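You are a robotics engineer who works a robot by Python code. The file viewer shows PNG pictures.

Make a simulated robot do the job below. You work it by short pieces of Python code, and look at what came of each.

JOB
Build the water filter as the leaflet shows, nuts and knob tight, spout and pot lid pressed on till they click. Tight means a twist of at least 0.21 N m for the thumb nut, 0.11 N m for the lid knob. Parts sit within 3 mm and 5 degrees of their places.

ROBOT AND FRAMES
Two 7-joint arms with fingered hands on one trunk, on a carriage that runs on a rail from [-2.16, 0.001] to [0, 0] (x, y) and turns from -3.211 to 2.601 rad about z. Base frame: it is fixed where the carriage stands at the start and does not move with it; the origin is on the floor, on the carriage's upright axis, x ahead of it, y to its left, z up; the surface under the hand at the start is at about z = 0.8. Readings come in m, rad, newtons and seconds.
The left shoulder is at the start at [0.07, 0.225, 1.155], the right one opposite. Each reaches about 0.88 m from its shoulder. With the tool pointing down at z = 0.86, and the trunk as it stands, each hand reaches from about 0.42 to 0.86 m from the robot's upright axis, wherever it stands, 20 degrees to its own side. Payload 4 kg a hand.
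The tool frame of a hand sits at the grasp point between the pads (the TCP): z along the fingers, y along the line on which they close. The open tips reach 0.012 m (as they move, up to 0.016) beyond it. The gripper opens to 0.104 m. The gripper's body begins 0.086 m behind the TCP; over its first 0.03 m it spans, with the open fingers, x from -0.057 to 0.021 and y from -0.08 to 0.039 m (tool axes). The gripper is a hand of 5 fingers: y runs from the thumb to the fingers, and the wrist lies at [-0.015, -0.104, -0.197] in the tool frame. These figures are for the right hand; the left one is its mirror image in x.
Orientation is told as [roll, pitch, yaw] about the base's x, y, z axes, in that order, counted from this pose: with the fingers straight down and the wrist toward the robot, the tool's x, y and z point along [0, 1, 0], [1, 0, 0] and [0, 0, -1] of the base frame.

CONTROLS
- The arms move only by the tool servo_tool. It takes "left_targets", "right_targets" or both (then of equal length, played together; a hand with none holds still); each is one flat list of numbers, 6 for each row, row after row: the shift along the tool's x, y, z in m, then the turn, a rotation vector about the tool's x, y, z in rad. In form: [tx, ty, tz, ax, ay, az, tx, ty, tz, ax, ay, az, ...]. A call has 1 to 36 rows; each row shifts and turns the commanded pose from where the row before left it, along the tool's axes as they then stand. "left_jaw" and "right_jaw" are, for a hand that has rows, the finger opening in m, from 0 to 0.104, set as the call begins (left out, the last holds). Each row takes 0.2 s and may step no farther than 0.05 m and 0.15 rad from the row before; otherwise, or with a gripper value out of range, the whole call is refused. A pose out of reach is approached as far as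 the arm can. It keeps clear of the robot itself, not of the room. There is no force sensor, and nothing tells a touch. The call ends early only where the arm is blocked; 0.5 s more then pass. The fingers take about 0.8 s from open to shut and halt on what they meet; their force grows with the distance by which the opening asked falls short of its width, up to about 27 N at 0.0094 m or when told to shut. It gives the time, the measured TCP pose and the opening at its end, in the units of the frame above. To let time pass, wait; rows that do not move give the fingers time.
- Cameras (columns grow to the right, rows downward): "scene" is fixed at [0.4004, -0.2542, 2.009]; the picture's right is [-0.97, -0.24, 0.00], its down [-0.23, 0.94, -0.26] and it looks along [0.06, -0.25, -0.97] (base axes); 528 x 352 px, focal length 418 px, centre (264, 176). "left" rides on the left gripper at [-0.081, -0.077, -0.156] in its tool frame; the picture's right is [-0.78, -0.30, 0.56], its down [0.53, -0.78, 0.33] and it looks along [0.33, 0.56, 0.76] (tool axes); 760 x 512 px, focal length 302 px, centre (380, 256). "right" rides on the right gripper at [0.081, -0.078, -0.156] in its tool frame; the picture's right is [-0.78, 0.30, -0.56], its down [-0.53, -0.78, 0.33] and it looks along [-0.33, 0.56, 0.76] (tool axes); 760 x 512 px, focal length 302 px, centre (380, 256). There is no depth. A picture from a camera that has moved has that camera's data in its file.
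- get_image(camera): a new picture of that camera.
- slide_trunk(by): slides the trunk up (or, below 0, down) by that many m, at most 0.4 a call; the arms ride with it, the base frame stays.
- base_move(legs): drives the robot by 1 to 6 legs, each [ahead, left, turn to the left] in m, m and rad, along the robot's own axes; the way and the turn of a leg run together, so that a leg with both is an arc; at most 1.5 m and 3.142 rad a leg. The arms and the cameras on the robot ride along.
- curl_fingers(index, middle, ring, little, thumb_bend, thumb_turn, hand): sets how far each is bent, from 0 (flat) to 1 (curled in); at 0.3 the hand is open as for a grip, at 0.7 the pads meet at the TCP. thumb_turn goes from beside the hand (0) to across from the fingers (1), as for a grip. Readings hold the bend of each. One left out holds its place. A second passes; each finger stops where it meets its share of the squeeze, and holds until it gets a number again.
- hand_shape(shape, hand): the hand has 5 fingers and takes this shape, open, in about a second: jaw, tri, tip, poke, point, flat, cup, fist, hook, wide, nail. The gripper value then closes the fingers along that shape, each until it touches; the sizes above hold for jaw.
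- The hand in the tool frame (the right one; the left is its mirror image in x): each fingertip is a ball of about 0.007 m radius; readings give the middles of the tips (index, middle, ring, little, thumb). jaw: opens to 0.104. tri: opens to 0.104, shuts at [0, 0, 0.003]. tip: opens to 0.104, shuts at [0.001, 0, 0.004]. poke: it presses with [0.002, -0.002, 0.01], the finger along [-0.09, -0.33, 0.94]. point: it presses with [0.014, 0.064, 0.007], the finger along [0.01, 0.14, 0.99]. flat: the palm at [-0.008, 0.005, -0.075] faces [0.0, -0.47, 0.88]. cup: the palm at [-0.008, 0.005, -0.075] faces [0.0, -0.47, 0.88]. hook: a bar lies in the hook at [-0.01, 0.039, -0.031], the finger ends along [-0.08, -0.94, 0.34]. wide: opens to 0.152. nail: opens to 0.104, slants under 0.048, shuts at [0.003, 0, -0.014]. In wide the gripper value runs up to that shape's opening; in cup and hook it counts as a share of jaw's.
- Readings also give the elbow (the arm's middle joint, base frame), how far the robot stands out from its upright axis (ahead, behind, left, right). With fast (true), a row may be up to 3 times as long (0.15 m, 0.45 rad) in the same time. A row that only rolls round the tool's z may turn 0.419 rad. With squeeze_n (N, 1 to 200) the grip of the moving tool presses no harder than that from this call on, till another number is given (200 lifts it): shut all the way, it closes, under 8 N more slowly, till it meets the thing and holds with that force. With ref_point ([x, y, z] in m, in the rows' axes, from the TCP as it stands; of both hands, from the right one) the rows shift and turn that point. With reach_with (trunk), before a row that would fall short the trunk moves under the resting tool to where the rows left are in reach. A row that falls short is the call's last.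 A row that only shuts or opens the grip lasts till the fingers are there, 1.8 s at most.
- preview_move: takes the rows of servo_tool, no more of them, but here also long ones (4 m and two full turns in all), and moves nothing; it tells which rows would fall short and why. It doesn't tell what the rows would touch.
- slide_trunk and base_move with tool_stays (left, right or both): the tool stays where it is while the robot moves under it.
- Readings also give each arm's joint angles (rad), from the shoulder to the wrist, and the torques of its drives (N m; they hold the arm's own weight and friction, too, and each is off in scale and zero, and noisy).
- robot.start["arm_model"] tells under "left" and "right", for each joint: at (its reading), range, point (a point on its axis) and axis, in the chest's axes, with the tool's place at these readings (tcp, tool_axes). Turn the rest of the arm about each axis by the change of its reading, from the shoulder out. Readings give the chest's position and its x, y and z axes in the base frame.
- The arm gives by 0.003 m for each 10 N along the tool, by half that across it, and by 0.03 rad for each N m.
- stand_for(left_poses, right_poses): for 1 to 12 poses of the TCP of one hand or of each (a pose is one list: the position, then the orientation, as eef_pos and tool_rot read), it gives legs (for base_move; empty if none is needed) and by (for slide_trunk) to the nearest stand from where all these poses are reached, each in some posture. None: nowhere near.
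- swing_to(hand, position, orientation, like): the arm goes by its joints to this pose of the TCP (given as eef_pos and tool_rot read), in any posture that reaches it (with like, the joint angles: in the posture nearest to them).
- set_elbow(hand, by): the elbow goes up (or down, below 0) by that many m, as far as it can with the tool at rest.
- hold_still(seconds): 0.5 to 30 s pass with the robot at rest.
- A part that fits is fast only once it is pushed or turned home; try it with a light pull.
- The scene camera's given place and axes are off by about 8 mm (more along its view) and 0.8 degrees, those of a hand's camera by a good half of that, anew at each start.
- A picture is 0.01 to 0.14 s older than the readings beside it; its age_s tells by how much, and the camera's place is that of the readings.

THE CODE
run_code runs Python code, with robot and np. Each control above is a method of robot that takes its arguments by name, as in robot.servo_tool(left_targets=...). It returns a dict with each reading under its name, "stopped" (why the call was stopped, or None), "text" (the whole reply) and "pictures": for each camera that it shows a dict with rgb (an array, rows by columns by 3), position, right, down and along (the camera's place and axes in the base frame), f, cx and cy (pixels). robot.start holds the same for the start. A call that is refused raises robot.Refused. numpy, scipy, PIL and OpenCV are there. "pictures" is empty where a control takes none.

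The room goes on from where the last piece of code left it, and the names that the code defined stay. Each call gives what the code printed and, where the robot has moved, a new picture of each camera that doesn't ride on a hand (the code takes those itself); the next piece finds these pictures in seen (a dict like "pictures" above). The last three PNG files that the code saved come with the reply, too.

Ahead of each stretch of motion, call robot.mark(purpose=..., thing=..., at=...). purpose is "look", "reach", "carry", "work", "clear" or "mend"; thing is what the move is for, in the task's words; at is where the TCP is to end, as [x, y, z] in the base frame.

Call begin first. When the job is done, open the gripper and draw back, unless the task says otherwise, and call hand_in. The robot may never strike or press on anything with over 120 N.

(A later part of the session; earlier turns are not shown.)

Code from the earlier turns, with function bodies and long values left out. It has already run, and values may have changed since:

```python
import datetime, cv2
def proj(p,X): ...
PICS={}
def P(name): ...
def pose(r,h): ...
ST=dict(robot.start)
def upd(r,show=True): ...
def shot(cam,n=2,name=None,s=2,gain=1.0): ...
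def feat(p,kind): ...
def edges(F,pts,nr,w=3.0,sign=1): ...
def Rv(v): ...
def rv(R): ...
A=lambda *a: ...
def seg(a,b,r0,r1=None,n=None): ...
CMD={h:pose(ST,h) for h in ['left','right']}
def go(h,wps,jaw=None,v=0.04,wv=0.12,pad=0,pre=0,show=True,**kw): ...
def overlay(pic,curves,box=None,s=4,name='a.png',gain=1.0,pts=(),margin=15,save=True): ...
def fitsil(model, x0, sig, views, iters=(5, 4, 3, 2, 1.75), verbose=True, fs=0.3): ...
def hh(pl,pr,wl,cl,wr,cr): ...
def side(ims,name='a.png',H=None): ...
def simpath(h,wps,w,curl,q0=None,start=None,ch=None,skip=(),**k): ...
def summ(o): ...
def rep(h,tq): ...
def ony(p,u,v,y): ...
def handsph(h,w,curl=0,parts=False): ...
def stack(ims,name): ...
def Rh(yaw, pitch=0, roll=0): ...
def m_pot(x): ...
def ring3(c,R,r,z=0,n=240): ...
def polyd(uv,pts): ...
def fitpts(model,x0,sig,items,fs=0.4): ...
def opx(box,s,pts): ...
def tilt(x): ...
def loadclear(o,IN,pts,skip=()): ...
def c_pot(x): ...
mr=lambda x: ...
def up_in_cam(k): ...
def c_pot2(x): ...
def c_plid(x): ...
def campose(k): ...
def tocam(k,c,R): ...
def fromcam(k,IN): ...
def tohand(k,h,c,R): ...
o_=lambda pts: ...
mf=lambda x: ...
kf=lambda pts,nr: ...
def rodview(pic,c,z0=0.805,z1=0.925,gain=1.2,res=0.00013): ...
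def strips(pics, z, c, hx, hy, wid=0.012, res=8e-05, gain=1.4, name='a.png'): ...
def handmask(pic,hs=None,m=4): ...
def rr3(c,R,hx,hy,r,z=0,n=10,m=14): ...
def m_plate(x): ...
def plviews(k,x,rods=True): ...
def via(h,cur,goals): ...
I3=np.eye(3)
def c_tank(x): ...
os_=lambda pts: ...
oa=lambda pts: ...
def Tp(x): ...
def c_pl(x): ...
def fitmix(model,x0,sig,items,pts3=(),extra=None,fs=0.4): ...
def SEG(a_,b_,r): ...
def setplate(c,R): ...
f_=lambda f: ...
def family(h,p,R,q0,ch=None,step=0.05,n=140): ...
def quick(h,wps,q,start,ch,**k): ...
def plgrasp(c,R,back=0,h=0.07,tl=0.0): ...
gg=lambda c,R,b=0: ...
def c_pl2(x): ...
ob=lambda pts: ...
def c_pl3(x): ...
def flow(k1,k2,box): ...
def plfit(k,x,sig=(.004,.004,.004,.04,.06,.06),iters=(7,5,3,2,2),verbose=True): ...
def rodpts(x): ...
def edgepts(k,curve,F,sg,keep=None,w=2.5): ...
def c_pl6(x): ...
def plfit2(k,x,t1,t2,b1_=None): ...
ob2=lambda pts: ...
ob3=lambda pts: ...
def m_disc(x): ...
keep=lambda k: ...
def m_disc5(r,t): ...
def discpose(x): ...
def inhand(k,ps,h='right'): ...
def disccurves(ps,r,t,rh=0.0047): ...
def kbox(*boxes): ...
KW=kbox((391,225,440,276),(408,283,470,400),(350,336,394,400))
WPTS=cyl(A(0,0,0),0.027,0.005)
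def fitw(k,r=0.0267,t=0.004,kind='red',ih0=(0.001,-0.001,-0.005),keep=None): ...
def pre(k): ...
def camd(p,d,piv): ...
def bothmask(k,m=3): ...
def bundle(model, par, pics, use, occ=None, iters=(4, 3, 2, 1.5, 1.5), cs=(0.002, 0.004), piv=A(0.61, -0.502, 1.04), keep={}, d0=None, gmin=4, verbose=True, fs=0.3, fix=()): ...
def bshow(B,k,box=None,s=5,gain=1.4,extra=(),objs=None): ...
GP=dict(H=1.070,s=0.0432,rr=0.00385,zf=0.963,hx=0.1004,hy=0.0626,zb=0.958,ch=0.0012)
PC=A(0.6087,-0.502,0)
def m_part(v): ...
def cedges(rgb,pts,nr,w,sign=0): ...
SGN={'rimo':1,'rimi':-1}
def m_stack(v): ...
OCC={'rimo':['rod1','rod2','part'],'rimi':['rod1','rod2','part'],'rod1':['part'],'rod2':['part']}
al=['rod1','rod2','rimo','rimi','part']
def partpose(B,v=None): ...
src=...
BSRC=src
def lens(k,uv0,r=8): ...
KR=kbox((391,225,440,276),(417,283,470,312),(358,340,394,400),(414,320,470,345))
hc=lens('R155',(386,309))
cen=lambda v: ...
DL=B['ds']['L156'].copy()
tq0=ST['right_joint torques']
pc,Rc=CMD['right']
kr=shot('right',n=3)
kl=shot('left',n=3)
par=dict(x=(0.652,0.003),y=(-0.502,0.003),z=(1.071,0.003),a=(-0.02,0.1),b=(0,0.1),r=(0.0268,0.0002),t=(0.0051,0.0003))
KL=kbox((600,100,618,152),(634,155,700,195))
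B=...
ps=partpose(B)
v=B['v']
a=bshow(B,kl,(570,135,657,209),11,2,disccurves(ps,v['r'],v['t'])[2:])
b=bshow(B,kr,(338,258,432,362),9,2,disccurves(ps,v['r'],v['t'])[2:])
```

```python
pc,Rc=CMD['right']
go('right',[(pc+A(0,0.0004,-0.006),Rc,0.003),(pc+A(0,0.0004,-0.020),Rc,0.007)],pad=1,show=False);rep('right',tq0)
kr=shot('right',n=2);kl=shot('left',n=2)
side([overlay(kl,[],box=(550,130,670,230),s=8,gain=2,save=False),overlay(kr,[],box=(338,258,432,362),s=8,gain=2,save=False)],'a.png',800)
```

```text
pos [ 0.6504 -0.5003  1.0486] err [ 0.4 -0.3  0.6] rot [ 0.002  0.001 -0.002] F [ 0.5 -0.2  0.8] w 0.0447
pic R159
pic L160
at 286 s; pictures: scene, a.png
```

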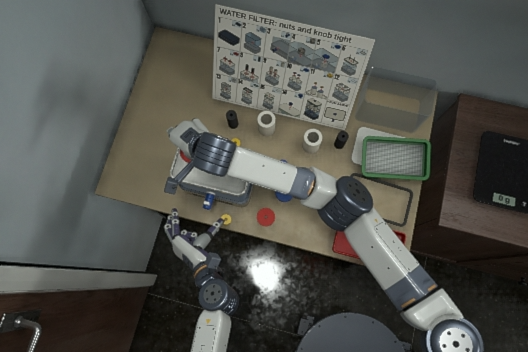

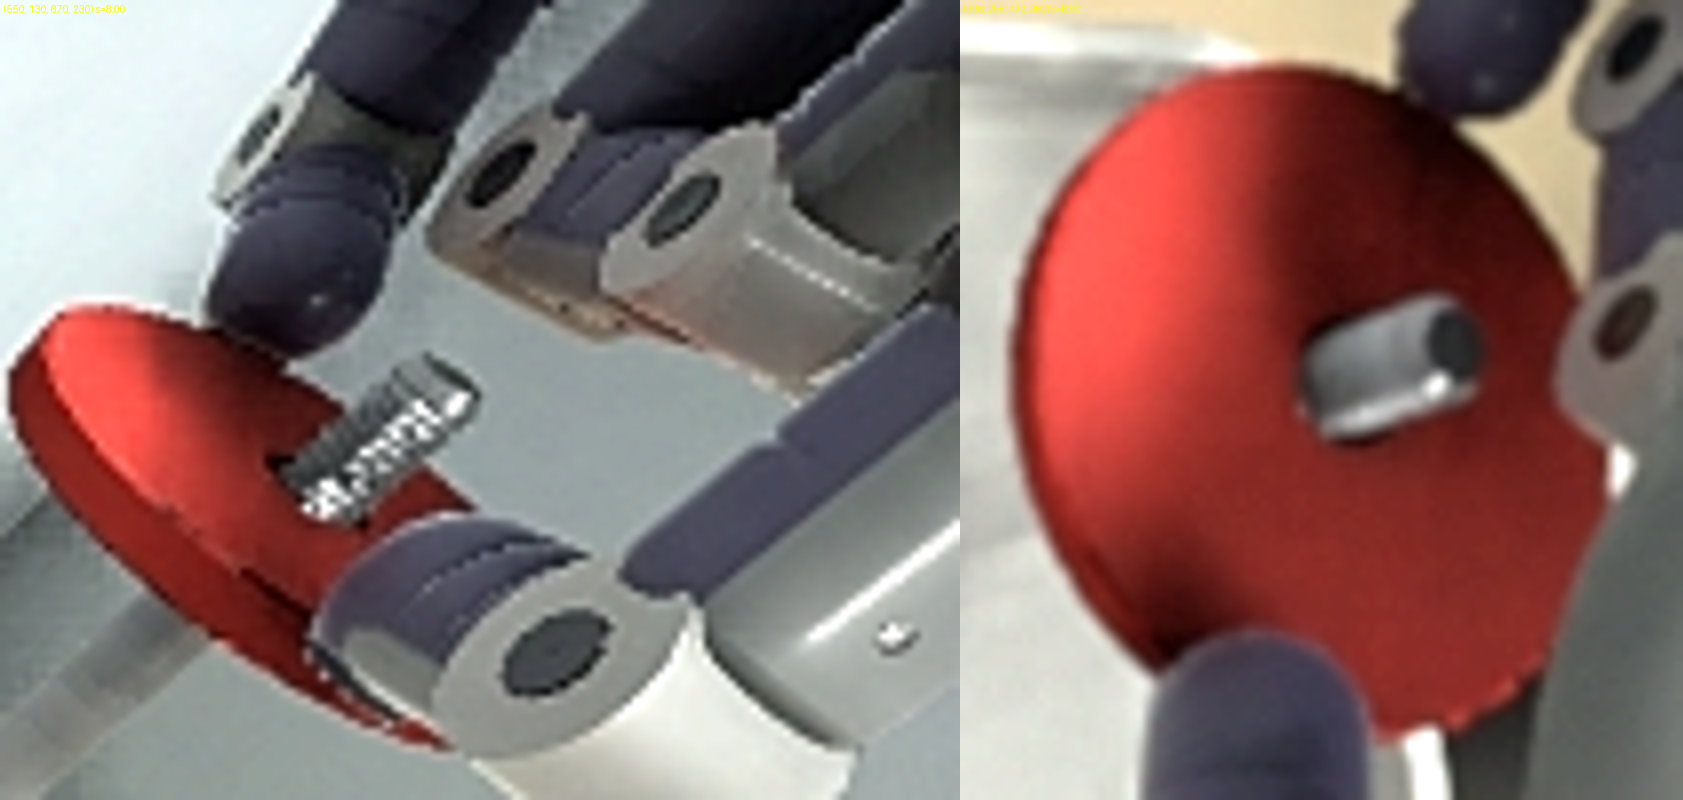

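```python
_hs0=handsph if '_hs0' not in globals() else _hs0
def handsph(h,w,curl=0,parts=False):
    if curl!=4:return _hs0(h,w,curl)
    S=_hs0('right',w,3);zt=np.interp(w,[0,0.048,0.058,0.09],[-0.014,-0.014,-0.007,0.002]);yt=w/2+0.007
    ti=A(0.001,yt,zt);tt=A(0,-yt,zt);dip=A(0.001,min(yt+0.017,0.056),zt-0.007);pip=A(0.001,min(yt+0.026,0.0565),-0.04);ip=A(0,max(-yt-0.021,-0.059),zt-0.008)
    S['index']=np.vstack([seg((0.002,0.026,-0.074),pip,0.0105,0.0085),seg(pip,dip,0.0085,0.008),seg(dip,ti,0.008,0.007)])
    S['thumb']=np.vstack([seg((0,-0.027,-0.082),(0,-0.042,-0.052),0.018,0.012),seg((0,-0.042,-0.052),ip,0.011,0.0095),seg(ip,tt,0.0095,0.007)])
    if h=='left':
        for k in S:S[k]=S[k]*A(-1,1,1,1)
    return S
w0=A(0.4498,-0.4292,0.802);pc,Rc=CMD['right'];Rw=Rh(-0.9,0)
wps=[(pc+A(0,0,0.035),Rc,0.02),(A(0.60,-0.50,1.095),Rh(-0.58)),(A(0.49,-0.485,1.09),Rh(-0.7)),(A(0.435,-0.455,1.02),Rh(-0.8)),(A(0.432,-0.437,0.92),Rh(-0.88)),(w0+A(-0.002,0,0.045),Rw),(w0+A(0,0,0.022),Rw,0.025)]
o=simpath('right',wps,0.06,4);summ(o);print([t[5] for t in o])
print(min(hh(pose(ST,'left'),t[:2],0.104,2,0.06,4)[0] for t in o))
```

```text
n 16 min clear (12, 'index', 'base') maxerr 0.0001 max dq 0.17 q4max 2.14 end q [ 0.94  1.08 -1.17  2.02  0.59 -1.57  1.61] el [ 0.12 -0.55  1.04] min el z 1.035
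[(24, 'index', 'rod2'), (30, 'index', 'rod2'), (23, 'index', 'rod2'), (30, 'thumb', 'rod1'), (35, 'index', 'rod1'), (23, 'index', 'rod1'), (41, 'index', 'rod1'), (43, 'index', 'rod1'), (59, 'index', 'rod1'), (60, 'index', 'plate'), (37, 'index', 'plate'), (30, 'index', 'plate'), (31, 'index', 'plate'), (29, 'index', 'tank'), (15, 'index', 'base'), (12, 'index', 'base')]
(59, 'cam', 'cam')
at 286 s; pictures: none, as the robot has not moved
```

```python
robot.mark(purpose='clear',thing='red washer',at=[float(v) for v in pc+A(0,0,0.035)])
go('right',wps[:1],jaw=0.060,pre=2,show=False)
robot.mark(purpose='reach',thing='second red washer',at=[0.45,-0.429,0.80])
go('right',wps[1:],pad=1)
print(ST['right_fingertips'])
kr=shot('right',n=3,name='c.png',s=1.5);kl=shot('left',n=2,name='b.png',s=1.5)
x=fitsil(m_disc,[w0[0],w0[1],0.802,0.0267,0.004],[0.005,0.005,0,0.001,0.0],[(kr,'red')])
```

```text
right t 291.0 pos [ 0.4515 -0.4285  0.8226] err mm [ 1.7  0.7 -1.4] rot err [-0.002  0.001  0.001] w 0.0599 
  q [0.768, 1.018, -0.96, 2.011, 0.527, -1.62, 1.518] el [0.11, -0.538, 1.0064] chest z 1.1367 
  tq [11.45, 7.42, 5.87, 3.36, -0.77, 0.19, 0.06]
[[-0.0005, 0.0369, -0.0047], [-0.009, -0.0039, -0.0471], [-0.0242, -0.0067, -0.0554], [-0.0362, -0.0084, -0.0616], [-0.0001, -0.0375, -0.0054]]
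pic R161
pic L162
fit [ 0.4486 -0.4267  0.802   0.0264  0.004 ] 
 sd [0.0001 0.0001 0.     0.     0.    ] n/med [(182, 0.18)]
at 291 s; pictures: scene, c.png, b.png
```

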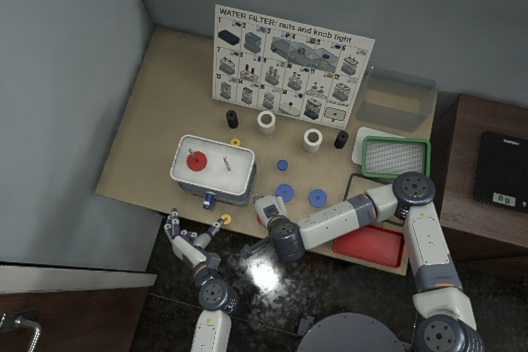

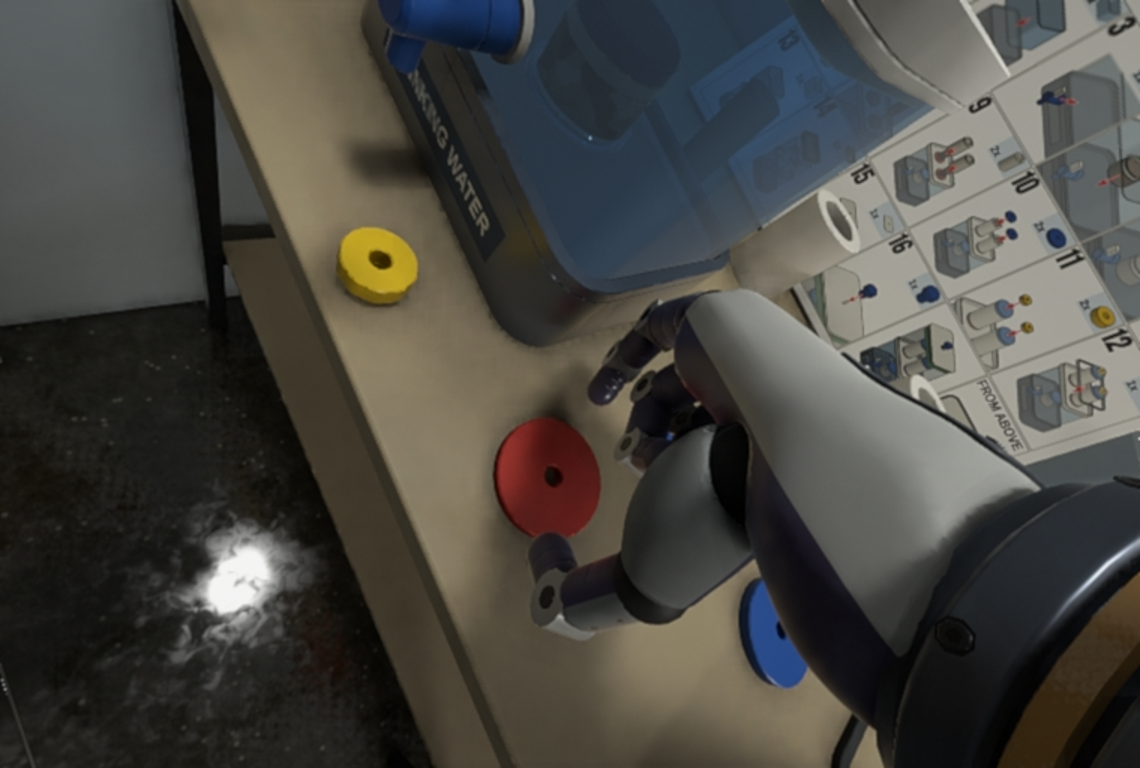

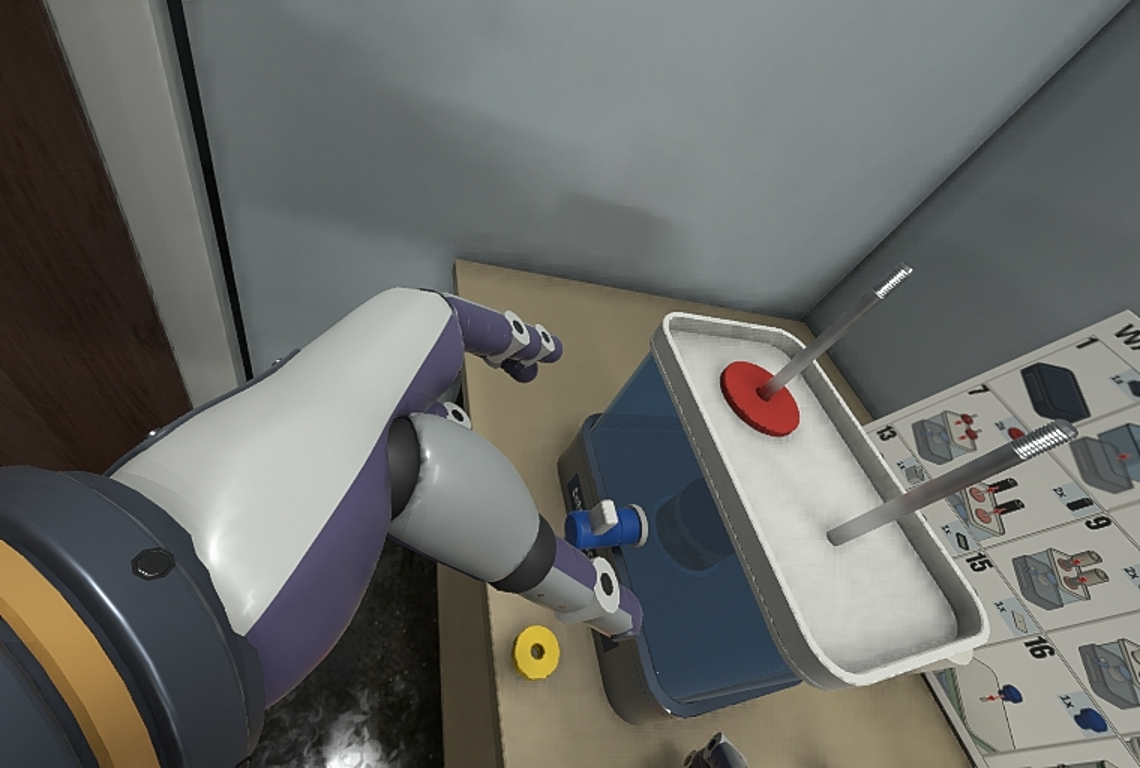

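```python
MNT={}
for h in('left','right'):
    Ts=[];Rs=[]
    for k,p in PICS.items():
        if p['cam']==h and 'st' in p:
            pp,R=pose(p['st'],h);o,Rc_=campose(k);Ts.append(R.T@(o-pp));Rs.append(R.T@Rc_)
    Ts=np.array(Ts);U,_,Vt=np.linalg.svd(np.mean(Rs,0));MNT[h]=(np.median(Ts,0),U@Vt)
    print(h,len(Ts),MNT[h][0],(Ts.std(0)*1000).round(2),np.std([rv(r@MNT[h][1].T) for r in Rs],0).round(4))
def handof(k,c=None):
    c=c or P(k);h=PICS[k]['cam'];Rc_=np.c_[c['right'],c['down'],c['along']];R=Rc_@MNT[h][1].T;return np.array(c['position'])-R@MNT[h][0],R
def inhand(k,ps,c=None):
    p,R=handof(k,c);return R.T@(ps[0]-p),R.T@ps[1]
for k in ['R149','R150','R152','R153','R154','R155','R157','R161']:
    p,R=handof(k);print(k,p,((p-pose(P(k)['st'],'right')[0])*1000).round(1))
for k,w_ in [('R149',A(0.3497,-0.4151)),('R161',A(0.4486,-0.4267))]:
    x=fitsil(m_disc,[w_[0],w_[1],0.802,0.0267,0.004],[0.005,0.005,0.004,0,0.0],[(k,'red')]);print(k,inhand(k,(A(x[0],x[1],x[2]+0.002),I3))[0])
```

```text
left 101 [-0.0823 -0.0806 -0.1564] [0.85 0.79 0.88] [0.0014 0.0015 0.0012]
right 34 [ 0.0817 -0.0788 -0.1558] [0.9  0.97 0.85] [0.0013 0.0013 0.0013]
R149 [ 0.3532 -0.4168  0.831 ] [0.5 0.3 0.5]
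R150 [ 0.3505 -0.4136  0.8019] [ 0.5  0.7 -0.2]
R152 [ 0.3511 -0.4156  0.799 ] [ 0.2 -1.1  0.1]
R153 [ 0.351  -0.4138  0.8142] [ 0.1  0.7 -0.5]
R154 [ 0.4071 -0.4653  0.9311] [-0.4 -0.4  1.5]
R155 [ 0.651  -0.5014  1.0763] [-1.3  0.5  1.5]
R157 [ 0.6507 -0.5016  1.0662] [-1.6  0.2 -1.4]
R161 [ 0.4505 -0.4277  0.8218] [-1.   0.8 -0.8]
fit [ 0.3497 -0.4149  0.8023  0.0267  0.004 ] 
 sd [0.0001 0.0002 0.0003 0.     0.    ] n/med [(179, 0.14)]
R149 [-0.0002 -0.004   0.0267]
fit [ 0.4484 -0.4278  0.8004  0.0267  0.004 ] 
 sd [0.0001 0.0002 0.0003 0.     0.    ] n/med [(182, 0.18)]
R161 [-0.0017 -0.0012  0.0194]
at 291 s; pictures: none, as the robot has not moved
```

```python
def nailpick(ih,tz=-0.0066,tgt=(0.0003,-0.0007),late=0.003):
    pc,Rc=CMD['right'];tq0=ST['right_joint torques'];d=Rc@A(ih[0]-tgt[0],ih[1]-tgt[1],0);dz=ih[2]-tz
    go('right',[(pc+d-A(0,0,dz-0.012),Rc,0.011),(pc+d-A(0,0,dz-late),Rc,0.006)],show=False);rep('right',tq0)
    go('right',[(pc+d-A(0,0,dz),Rc,late/2+1e-5)],jaw=0.0,pad=2,squeeze_n=5,show=False);rep('right',tq0);print(ST['right_fingertips'][0],ST['right_fingertips'][4])
nailpick(A(-0.0017,-0.0012,0.0194))
def fitw(k,r=0.0267,t=0.005,kind='red',ih0=(0.001,-0.001,-0.005),keep=None):
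    p,R=handof(k);c0=p+R@A(*ih0)
    x=fitsil(m_disc5(r,t),[*c0,0,0],[0.003,0.003,0.004,0.2,0.2],[(k,kind,0,keep or KW)],verbose=False)
    ih=inhand(k,discpose(x));print(k,x.round(4),'in hand',ih[0],ih[1][:,2].round(3));return x
k1=shot('right',n=2);x=fitw(k1);fitw('R153');fitw('R154');fitw('R155')
overlay(k1,disccurves(discpose(x),0.0267,0.005),box=(320,230,470,390),s=6,gain=1.8,name='a.png')
```

```text
pos [ 0.4505 -0.4295  0.8029] err [2.6 0.6 1.9] rot [-0.002 -0.001 -0.001] F [-2.1  0.5  4.7] w 0.0596
pos [ 0.4488 -0.4299  0.7987] err [0.9 0.2 0.7] rot [-0.001  0.002 -0.001] F [-0.4 -0.3  2.1] w 0.047
[0.0005, 0.0293, -0.0128] [0.001, -0.0309, -0.0142]
pic R163
R163 [ 0.4507 -0.4271  0.8043  0.0292 -0.0321] in hand [ 0.0012 -0.0011 -0.0055] [-0.045  0.004 -0.999]
R153 [ 0.3506 -0.4131  0.8194  0.0511 -0.0112] in hand [ 0.0004 -0.0007 -0.0052] [-0.05   0.016 -0.999]
R154 [ 0.4071 -0.4657  0.9348  0.0438  0.0123] in hand [-0.0004  0.0002 -0.0037] [-0.029  0.029 -0.999]
R155 [ 0.6498 -0.5011  1.0819  0.0272  0.0302] in hand [-0.0004 -0.0012 -0.0056] [-0.007  0.037 -0.999]
at 294 s; pictures: scene, a.png
```

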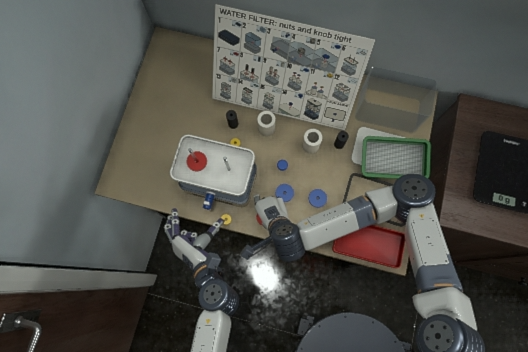

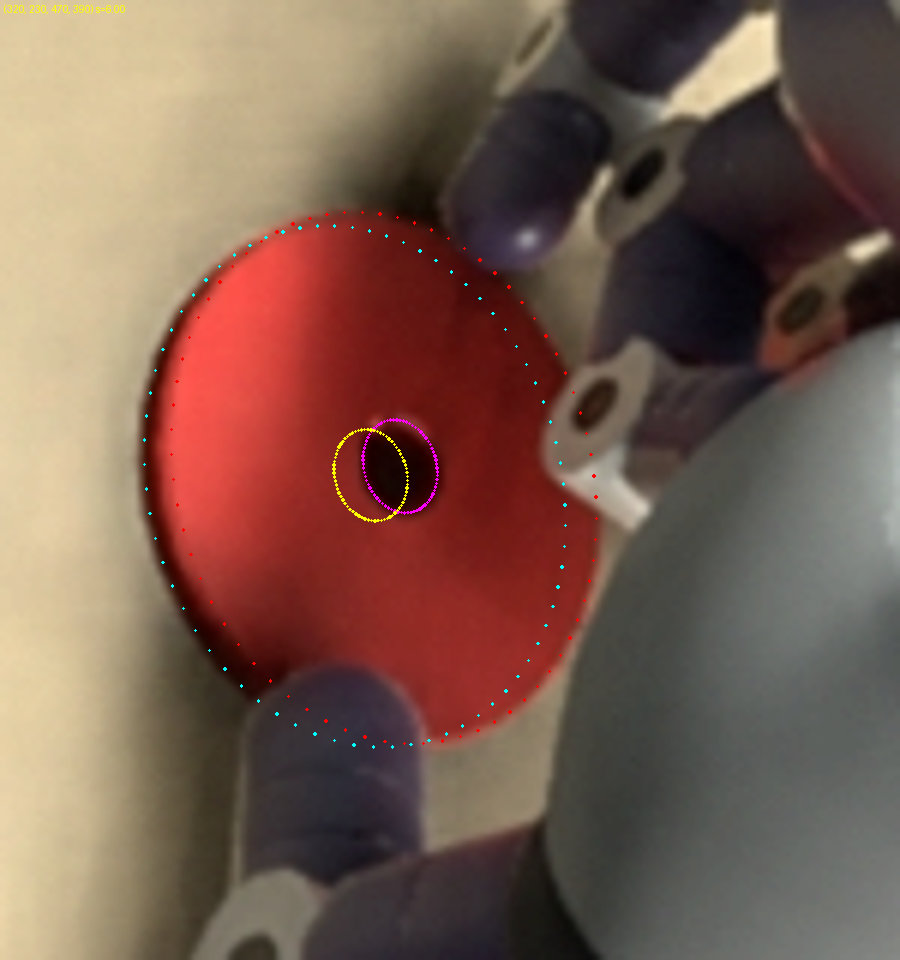

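```python
robot.mark(purpose='carry',thing='second red washer',at=[0.565,-0.502,1.05])
pc,Rc=CMD['right']
go('right',[(pc+A(0,0,0.016),Rc,0.008),(pc+A(-0.005,-0.003,0.045),Rc,0.015)],show=False)
k1=shot('right',n=2);x=fitw(k1);print(ST['right_gripper_width'])
ok=abs(x[2]-pose(ST,'right')[0][2]-0.005)<0.004 and ST['right_gripper_width']>0.043
wps=[(A(0.437,-0.445,0.93),Rh(-0.86),0.03),(A(0.445,-0.465,1.03),Rh(-0.76)),(A(0.49,-0.488,1.085),Rh(-0.66)),(A(0.545,-0.5,1.085),Rh(-0.6)),(A(0.5635,-0.5003,1.073),Rh(-0.6),0.012)]
o=simpath('right',wps,0.048,4);summ(o);print(loadclear(o,(A(0,-0.001,-0.005),I3),WPTS,skip=('table',)),ok)
if ok:
    go('right',wps,pad=1)
    kr=shot('right',n=3,name='c.png',s=1.5);kl=shot('left',n=3,name='b.png',s=1.5)
```

```text
pic R164
R164 [ 0.4441 -0.4327  0.8473  0.0341  0.0169] in hand [ 0.0008 -0.0009 -0.0043] [-0.009  0.039 -0.999]
0.0472
n 12 min clear (23, 'index', 'rod1') maxerr 0.0 max dq 0.13 q4max 2.11 end q [ 1.47  0.91 -1.01  1.5   0.95 -1.62  0.8 ] el [ 0.19 -0.53  1.13] min el z 1.028
(17, 'rod1', 9) True
right t 297.7 pos [ 0.566  -0.5007  1.0721] err mm [ 2.5 -0.4 -0.9] rot err [-0.001  0.001 -0.002] w 0.047 
  q [1.353, 0.843, -0.803, 1.48, 0.834, -1.703, 0.733] el [0.2089, -0.5186, 1.097] chest z 1.1364 
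  tq [16.92, 2.45, 5.13, 2.59, -0.51, 0.79, 0.08]
pic R165
pic L166
at 298 s; pictures: scene, c.png, b.png
```

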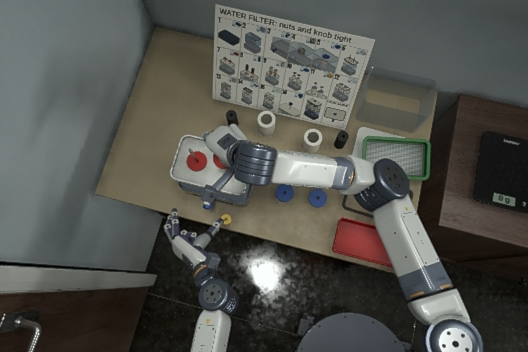

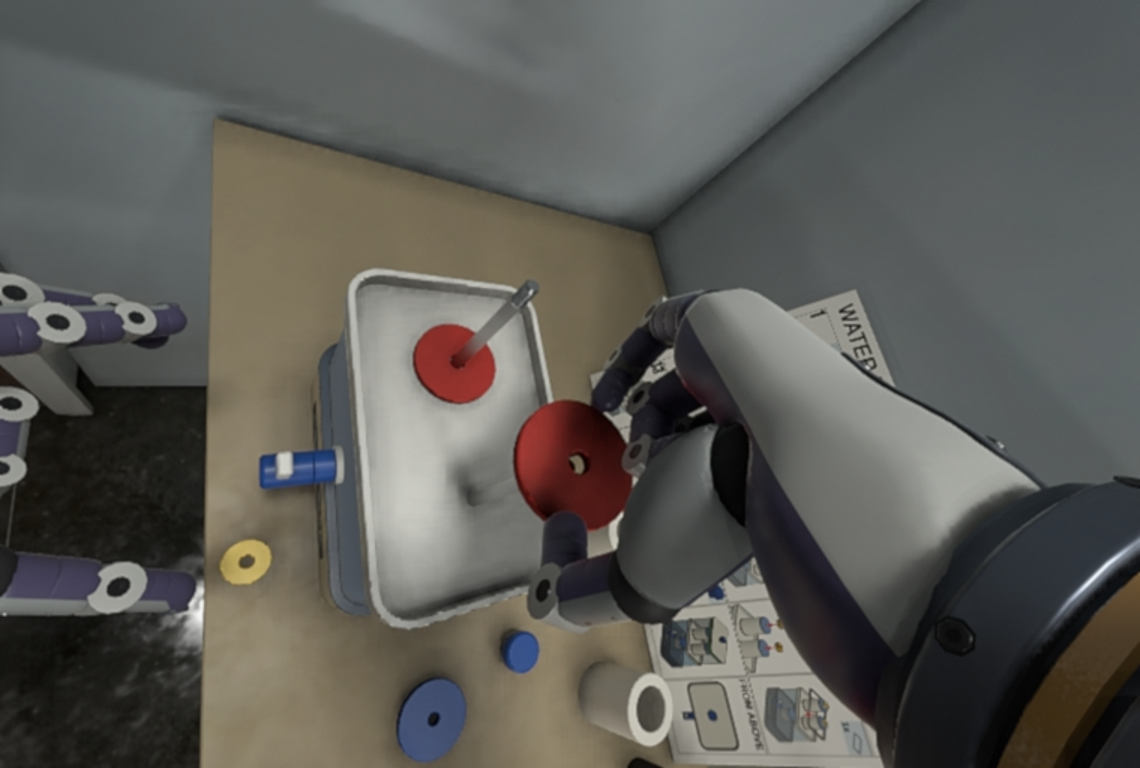

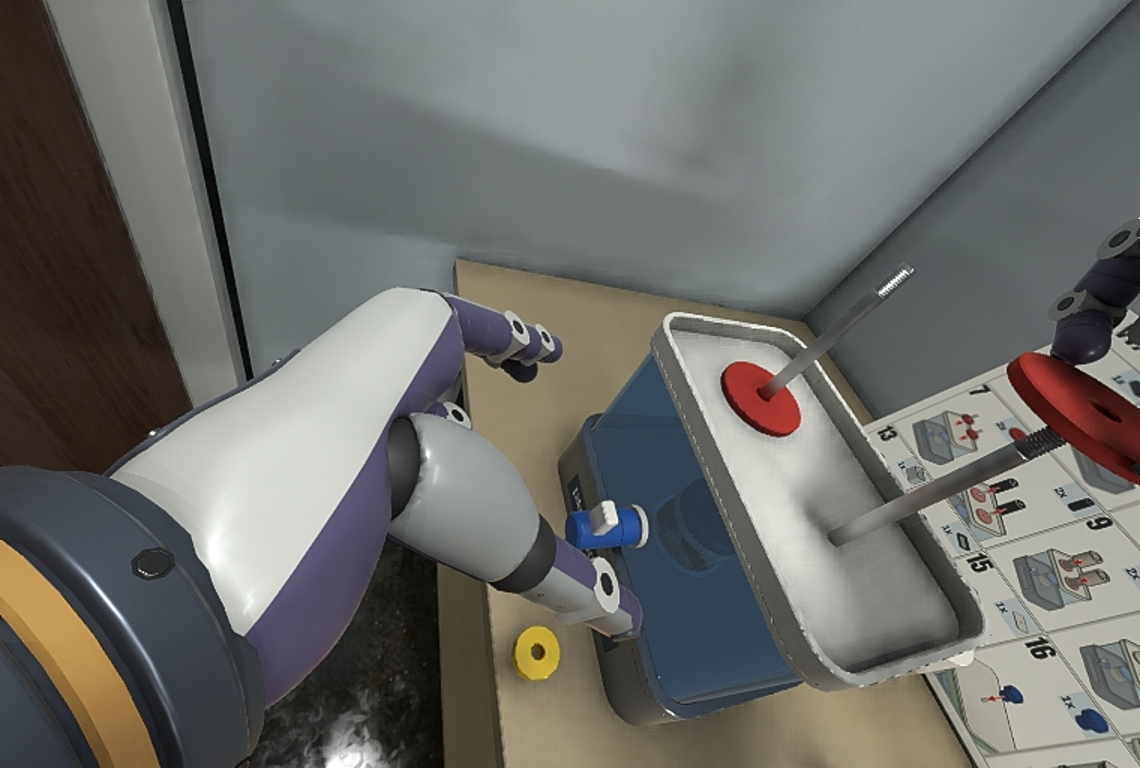

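```python
GP['zf']=0.968
par=dict(x=(0.5655,0.003),y=(-0.502,0.003),z=(1.077,0.003),a=(-0.0,0.1),b=(0,0.1),r=(0.0268,0.0002),t=(0.0051,0.0003))
hc=lens(kr,(386,309));print(hc)
nofoot=lambda k,i:(lambda uv,nr:np.linalg.norm(uv-proj(P(k),PC+A((2*i-3)*0.0433,0,0.965)),axis=1)>12)
B=bundle(m_part,par,[kl,kr],{kl:al,kr:al},OCC,iters=(5,4,3,2,1.5,1.5),keep={(kr,'part'):KR,(kl,'part'):kbox((700,200,740,245)),(kl,'rod1'):nofoot(kl,1),(kr,'rod1'):nofoot(kr,1),(kl,'rod2'):nofoot(kl,2),(kr,'rod2'):nofoot(kr,2)},nomask=[(kr,'part'),(kl,'part')],d0={kl:DL},pp=[(kr,cen,hc,6)])
ps=partpose(B);v=B['v']
a=bshow(B,kl,(660,220,760,335),8,1.6,disccurves(ps,v['r'],v['t'])[2:]);b=bshow(B,kr,(220,170,440,430),3.5,1.4,disccurves(ps,v['r'],v['t'])[2:])
side([a,b],'a.png',900)
```

```text
[385.3474 309.4644]
x=0.5649±0.0002  y=-0.4994±0.0004  z=1.0781±0.0002  a=0.0070±0.0093  b=0.0842±0.0074  r=0.0276±0.0001  t=0.0043±0.0005
{'L166': [0.5, 0.5, -0.5, 2.2, 1.6, -5.2], 'R165': [0.8, -0.9, -0.0, 3.2, 2.7, -4.4]} [('L166', 'rod1', 167, 0.13), ('L166', 'rod2', 155, 0.22), ('L166', 'rimo', 158, 0.16), ('L166', 'rimi', 153, 0.23), ('L166', 'part', 93, 0.16), ('R165', 'rod1', 19, 0.34), ('R165', 'rod2', 83, 0.11), ('R165', 'rimo', 150, 0.19), ('R165', 'rimi', 150, 0.23), ('R165', 'part', 101, 0.2)]
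at 298 s; pictures: a.png
```

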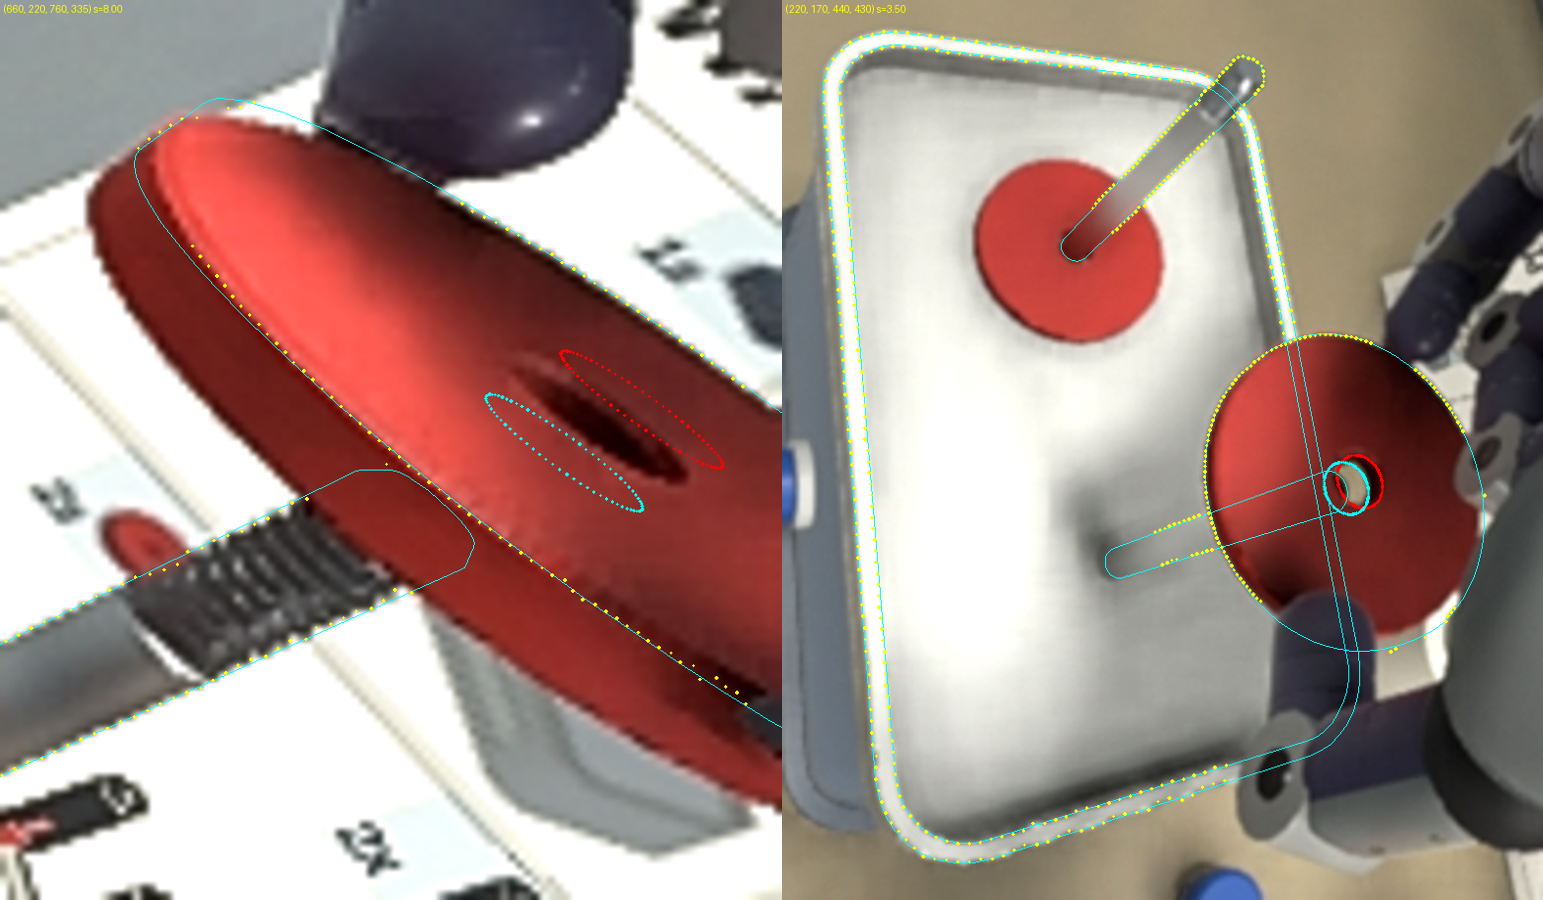

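```python
_ce=cedges if '_ce' not in globals() else _ce
COL={'part':'red'}
def edgefn(k,n,pts,nr,w):
    if n in COL and w>=2.5:
        F=feat(PICS[k],COL[n]) if isinstance(COL[n],str) else COL[n](k);off,g,ok=edges(F,pts,nr,w,1);return off,g*150,ok
    return _ce(pre(k),pts,nr,w,SGN.get((k,n),SGN.get(n,0)))
BSRC=BSRC.replace("cedges(pre(k),pts,nr,w,SGN.get((k,n),SGN.get(n,0)))","edgefn(k,n,pts,nr,w)");exec(BSRC)
par['z']=(1.075,0.003)
def feet(*ks):return {(k,f'rod{i}'):nofoot(k,i) for k in ks for i in(1,2)}
B=bundle(m_part,par,[kl,kr],{kl:al,kr:al},OCC,iters=(7,4,3,1.5,1.25),keep={(kr,'part'):KR,(kl,'part'):kbox((700,200,718,245)),**feet(kl,kr)},nomask=[(kr,'part'),(kl,'part')],d0={kl:DL})
ps=partpose(B);v=B['v']
a=bshow(B,kl,(660,220,760,335),8,1.6,disccurves(ps,v['r'],v['t'])[2:]);b=bshow(B,kr,(338,258,432,362),9,2,disccurves(ps,v['r'],v['t'])[2:])
side([a,b],'a.png',900)
```

```text
x=0.5659±0.0001  y=-0.5006±0.0004  z=1.0753±0.0002  a=-0.0767±0.0068  b=0.0514±0.0035  r=0.0268±0.0001  t=0.0050±0.0003
{'L166': [0.5, 0.5, -0.4, 3.4, 2.1, -6.1], 'R165': [0.7, -0.8, -0.0, 0.7, 2.0, -4.3]} [('L166', 'rod1', 161, 0.12), ('L166', 'rod2', 152, 0.21), ('L166', 'rimo', 149, 0.15), ('L166', 'rimi', 144, 0.22), ('L166', 'part', 117, 0.08), ('R165', 'rod1', 19, 0.29), ('R165', 'rod2', 86, 0.13), ('R165', 'rimo', 147, 0.2), ('R165', 'rimi', 150, 0.2), ('R165', 'part', 110, 0.2)]
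at 298 s; pictures: a.png
```

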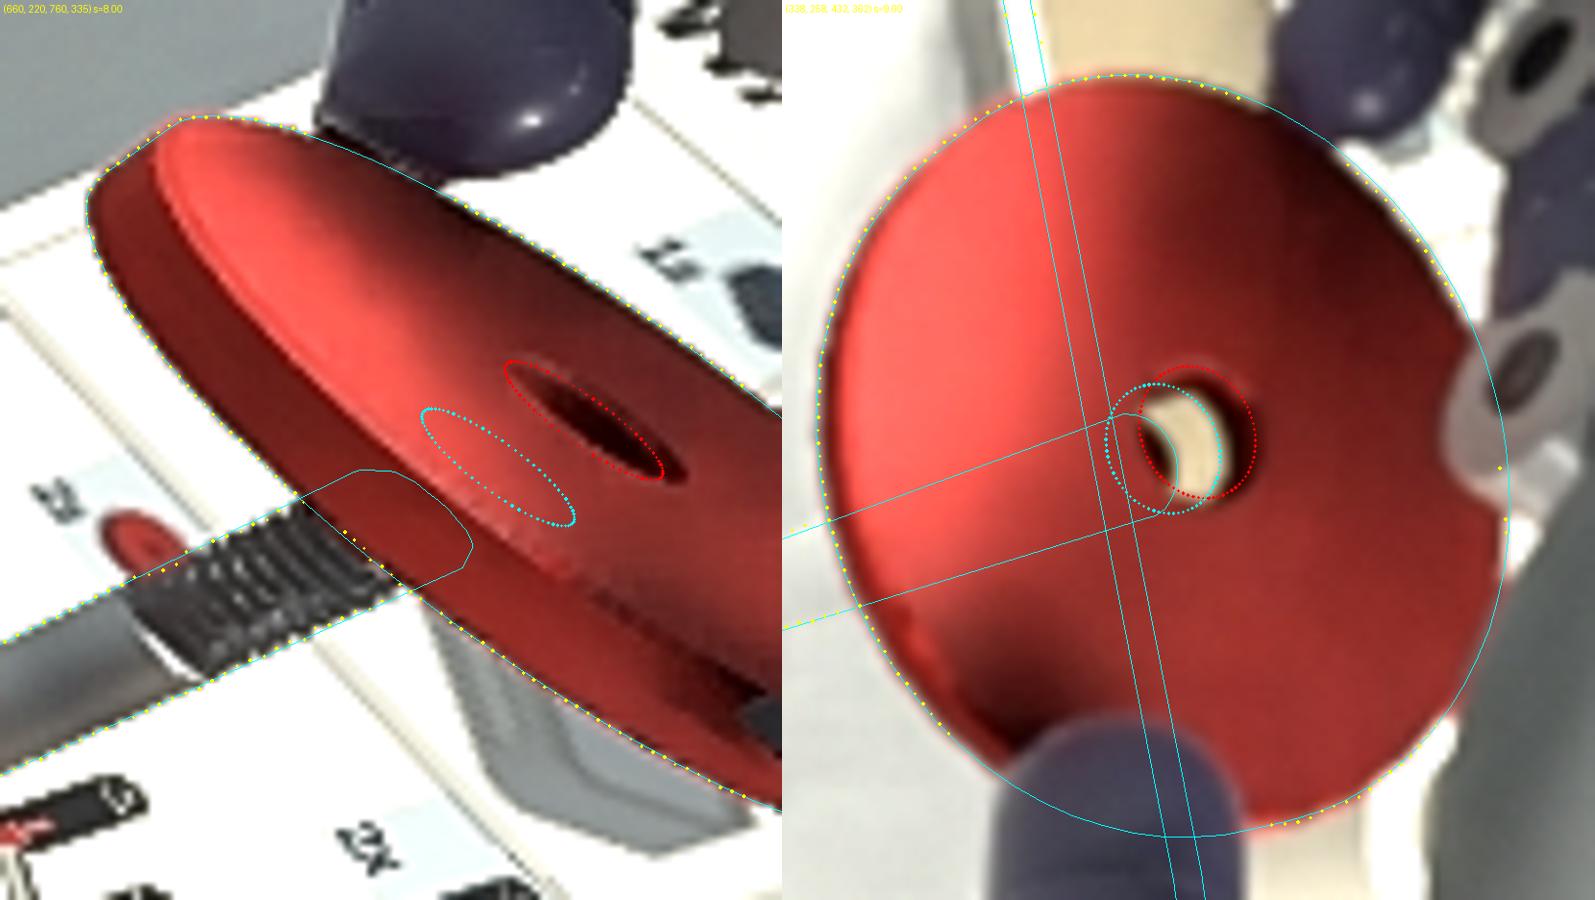

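```python
pc,Rc=CMD['right'];tq0=ST['right_joint torques'];d=A(-0.0005,-0.0014,0)
go('right',[(pc+d+A(0,0,-0.002),Rc,0.003),(pc+d+A(0,0,-0.011),Rc,0.003),(pc+d+A(0,0,-0.024),Rc,0.007)],pad=1,show=False);rep('right',tq0)
kr=shot('right',n=2);kl=shot('left',n=2)
side([overlay(kl,[],box=(620,220,760,360),s=6,gain=2,save=False),overlay(kr,[],box=(338,258,432,362),s=8,gain=2,save=False)],'a.png',800)
```

```text
pos [ 0.564  -0.5023  1.0516] err [ 1.  -0.6  2.6] rot [-0.003 -0.004 -0.002] F [ 3.3 -0.3  4.3] w 0.0441
pic R167
pic L168
at 299 s; pictures: scene, a.png
```

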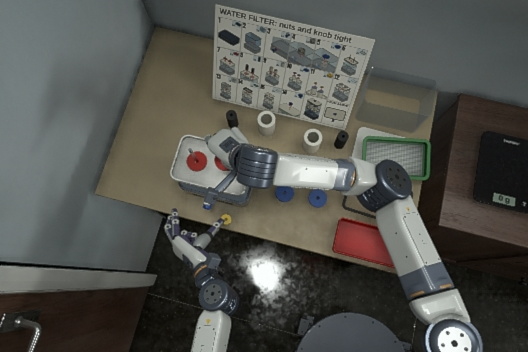

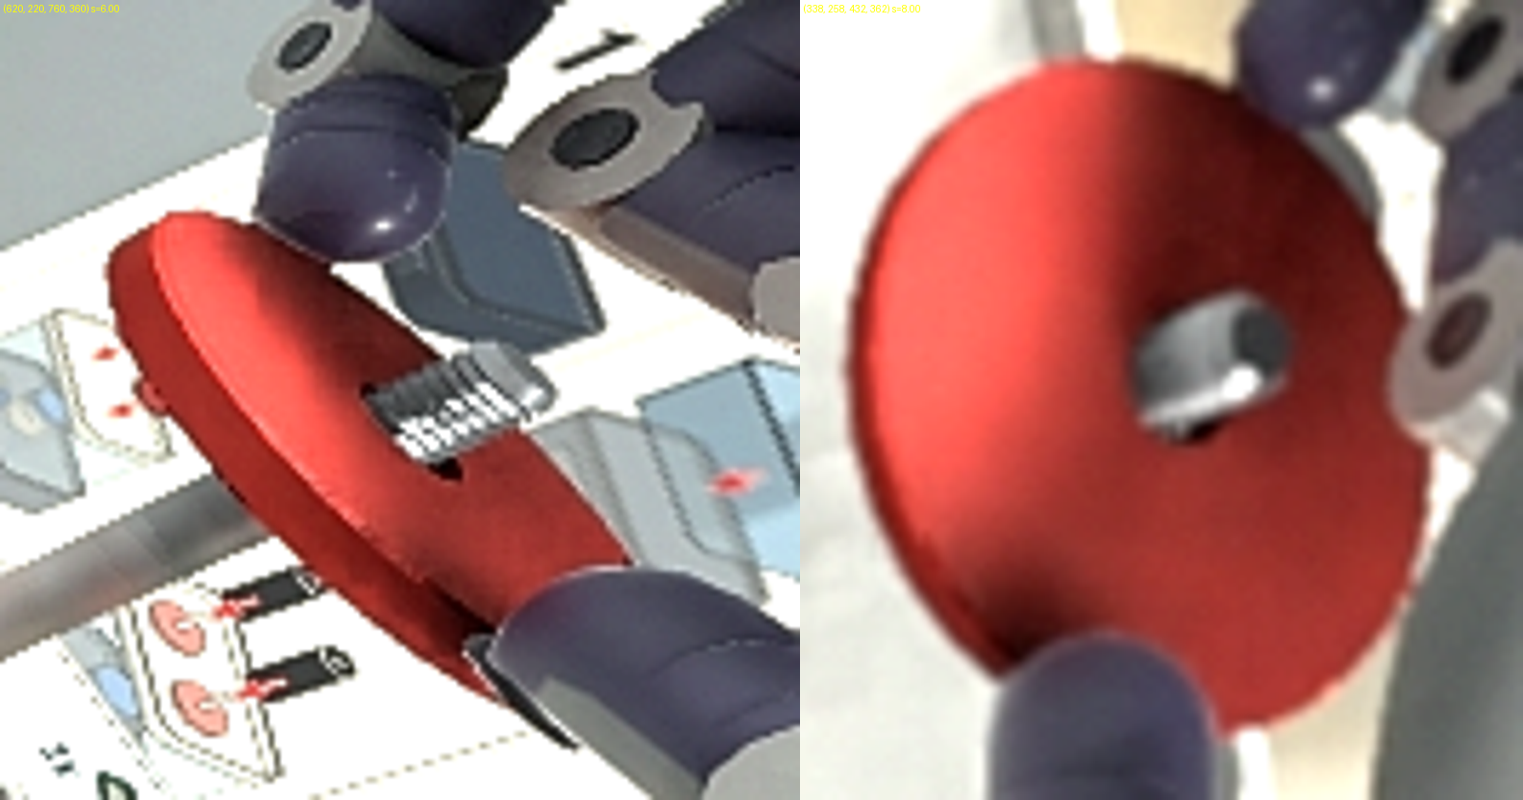

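```python
pc,Rc=CMD['right'];up=(pc+A(0.001,0,0.045),Rc,0.02)
CA=A(0.617,-0.682,0.877)
for yaw in(-0.5,-0.3,-0.1):
    Rg=Rh(yaw,0.02)
    wps=[up,(A(0.59,-0.62,1.085),Rg),(A(0.61,-0.675,1.02),Rg),(CA+A(0,0,0.04),Rg),(CA+A(0,0,-0.01),Rg)]
    o=simpath('right',wps,0.055,2,skip=('coreA',));summ(o);print([t[5] for t in o[3:]])
```

```text
n 15 min clear (22, 'index', 'rod1') maxerr 0.0 max dq 0.14 q4max 1.5 end q [ 1.21  0.74 -0.84  0.62  0.97 -0.96  0.09] el [ 0.23 -0.5   1.06] min el z 1.056
[(23, 'thumb', 'rod1'), (38, 'thumb', 'rod1'), (63, 'thumb', 'rod1'), (92, 'thumb', 'rod1'), (95, 'thumb', 'plate'), (91, 'thumb', 'plate'), (95, 'thumb', 'plate'), (75, 'cam', 'rod1'), (56, 'cam', 'rod1'), (49, 'cam', 'rod1'), (45, 'thumb', 'slvA'), (27, 'cam', 'plate')]
n 15 min clear (22, 'index', 'rod1') maxerr 0.0 max dq 0.19 q4max 1.5 end q [ 1.24  0.71 -0.78  0.49  1.12 -0.96 -0.28] el [ 0.24 -0.49  1.06] min el z 1.063
[(24, 'thumb', 'rod1'), (41, 'thumb', 'rod1'), (68, 'thumb', 'rod1'), (98, 'thumb', 'rod1'), (99, 'thumb', 'plate'), (96, 'thumb', 'plate'), (101, 'thumb', 'plate'), (80, 'cam', 'rod1'), (62, 'cam', 'rod1'), (52, 'thumb', 'slvA'), (41, 'thumb', 'slvA'), (29, 'cam', 'plate')]
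n 16 min clear (22, 'index', 'rod1') maxerr 0.0019 max dq 0.22 q4max 1.5 end q [ 1.37  0.61 -0.72  0.15  1.25 -0.98 -0.74] el [ 0.27 -0.47  1.09] min el z 1.094
[(24, 'thumb', 'rod1'), (35, 'thumb', 'rod1'), (55, 'thumb', 'rod1'), (79, 'thumb', 'rod1'), (105, 'thumb', 'rod1'), (103, 'index', 'plate'), (101, 'index', 'plate'), (107, 'index', 'plate'), (93, 'cam', 'rod1'), (76, 'thumb', 'slvA'), (50, 'thumb', 'slvA'), (37, 'thumb', 'slvA'), (29, 'thumb', 'slvA')]
at 299 s; pictures: none, as the robot has not moved
```

```python
Rg=Rh(-0.52,0.02)
robot.mark(purpose='clear',thing='second red washer',at=[float(v) for v in up[0]])
go('right',[up],jaw=0.060,pre=2,show=False)
robot.mark(purpose='reach',thing='black core',at=[0.617,-0.682,0.866])
go('right',[(A(0.59,-0.62,1.08),Rg),(A(0.611,-0.675,1.01),Rg),(CA+A(-0.002,0,0.05),Rg)])
r=upd(robot.hand_shape(shape='tri',hand='right'),False)
kr=shot('right',n=3,name='c.png',s=2);kl=shot('left',n=2,name='b.png',s=1.5)
```

```text
right t 303.8 pos [ 0.6169 -0.6826  0.928 ] err mm [ 1.9 -0.6  1. ] rot err [ 0.001 -0.002 -0.002] w 0.0597 
  q [1.279, 0.74, -0.747, 0.668, 0.869, -1.096, 0.117] el [0.2305, -0.4984, 1.0732] chest z 1.1345 
  tq [18.26, 4.7, 3.06, 5.26, -0.08, 0.85, 0.06]
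pic R169
pic L170
at 308 s; pictures: scene, c.png, b.png
```

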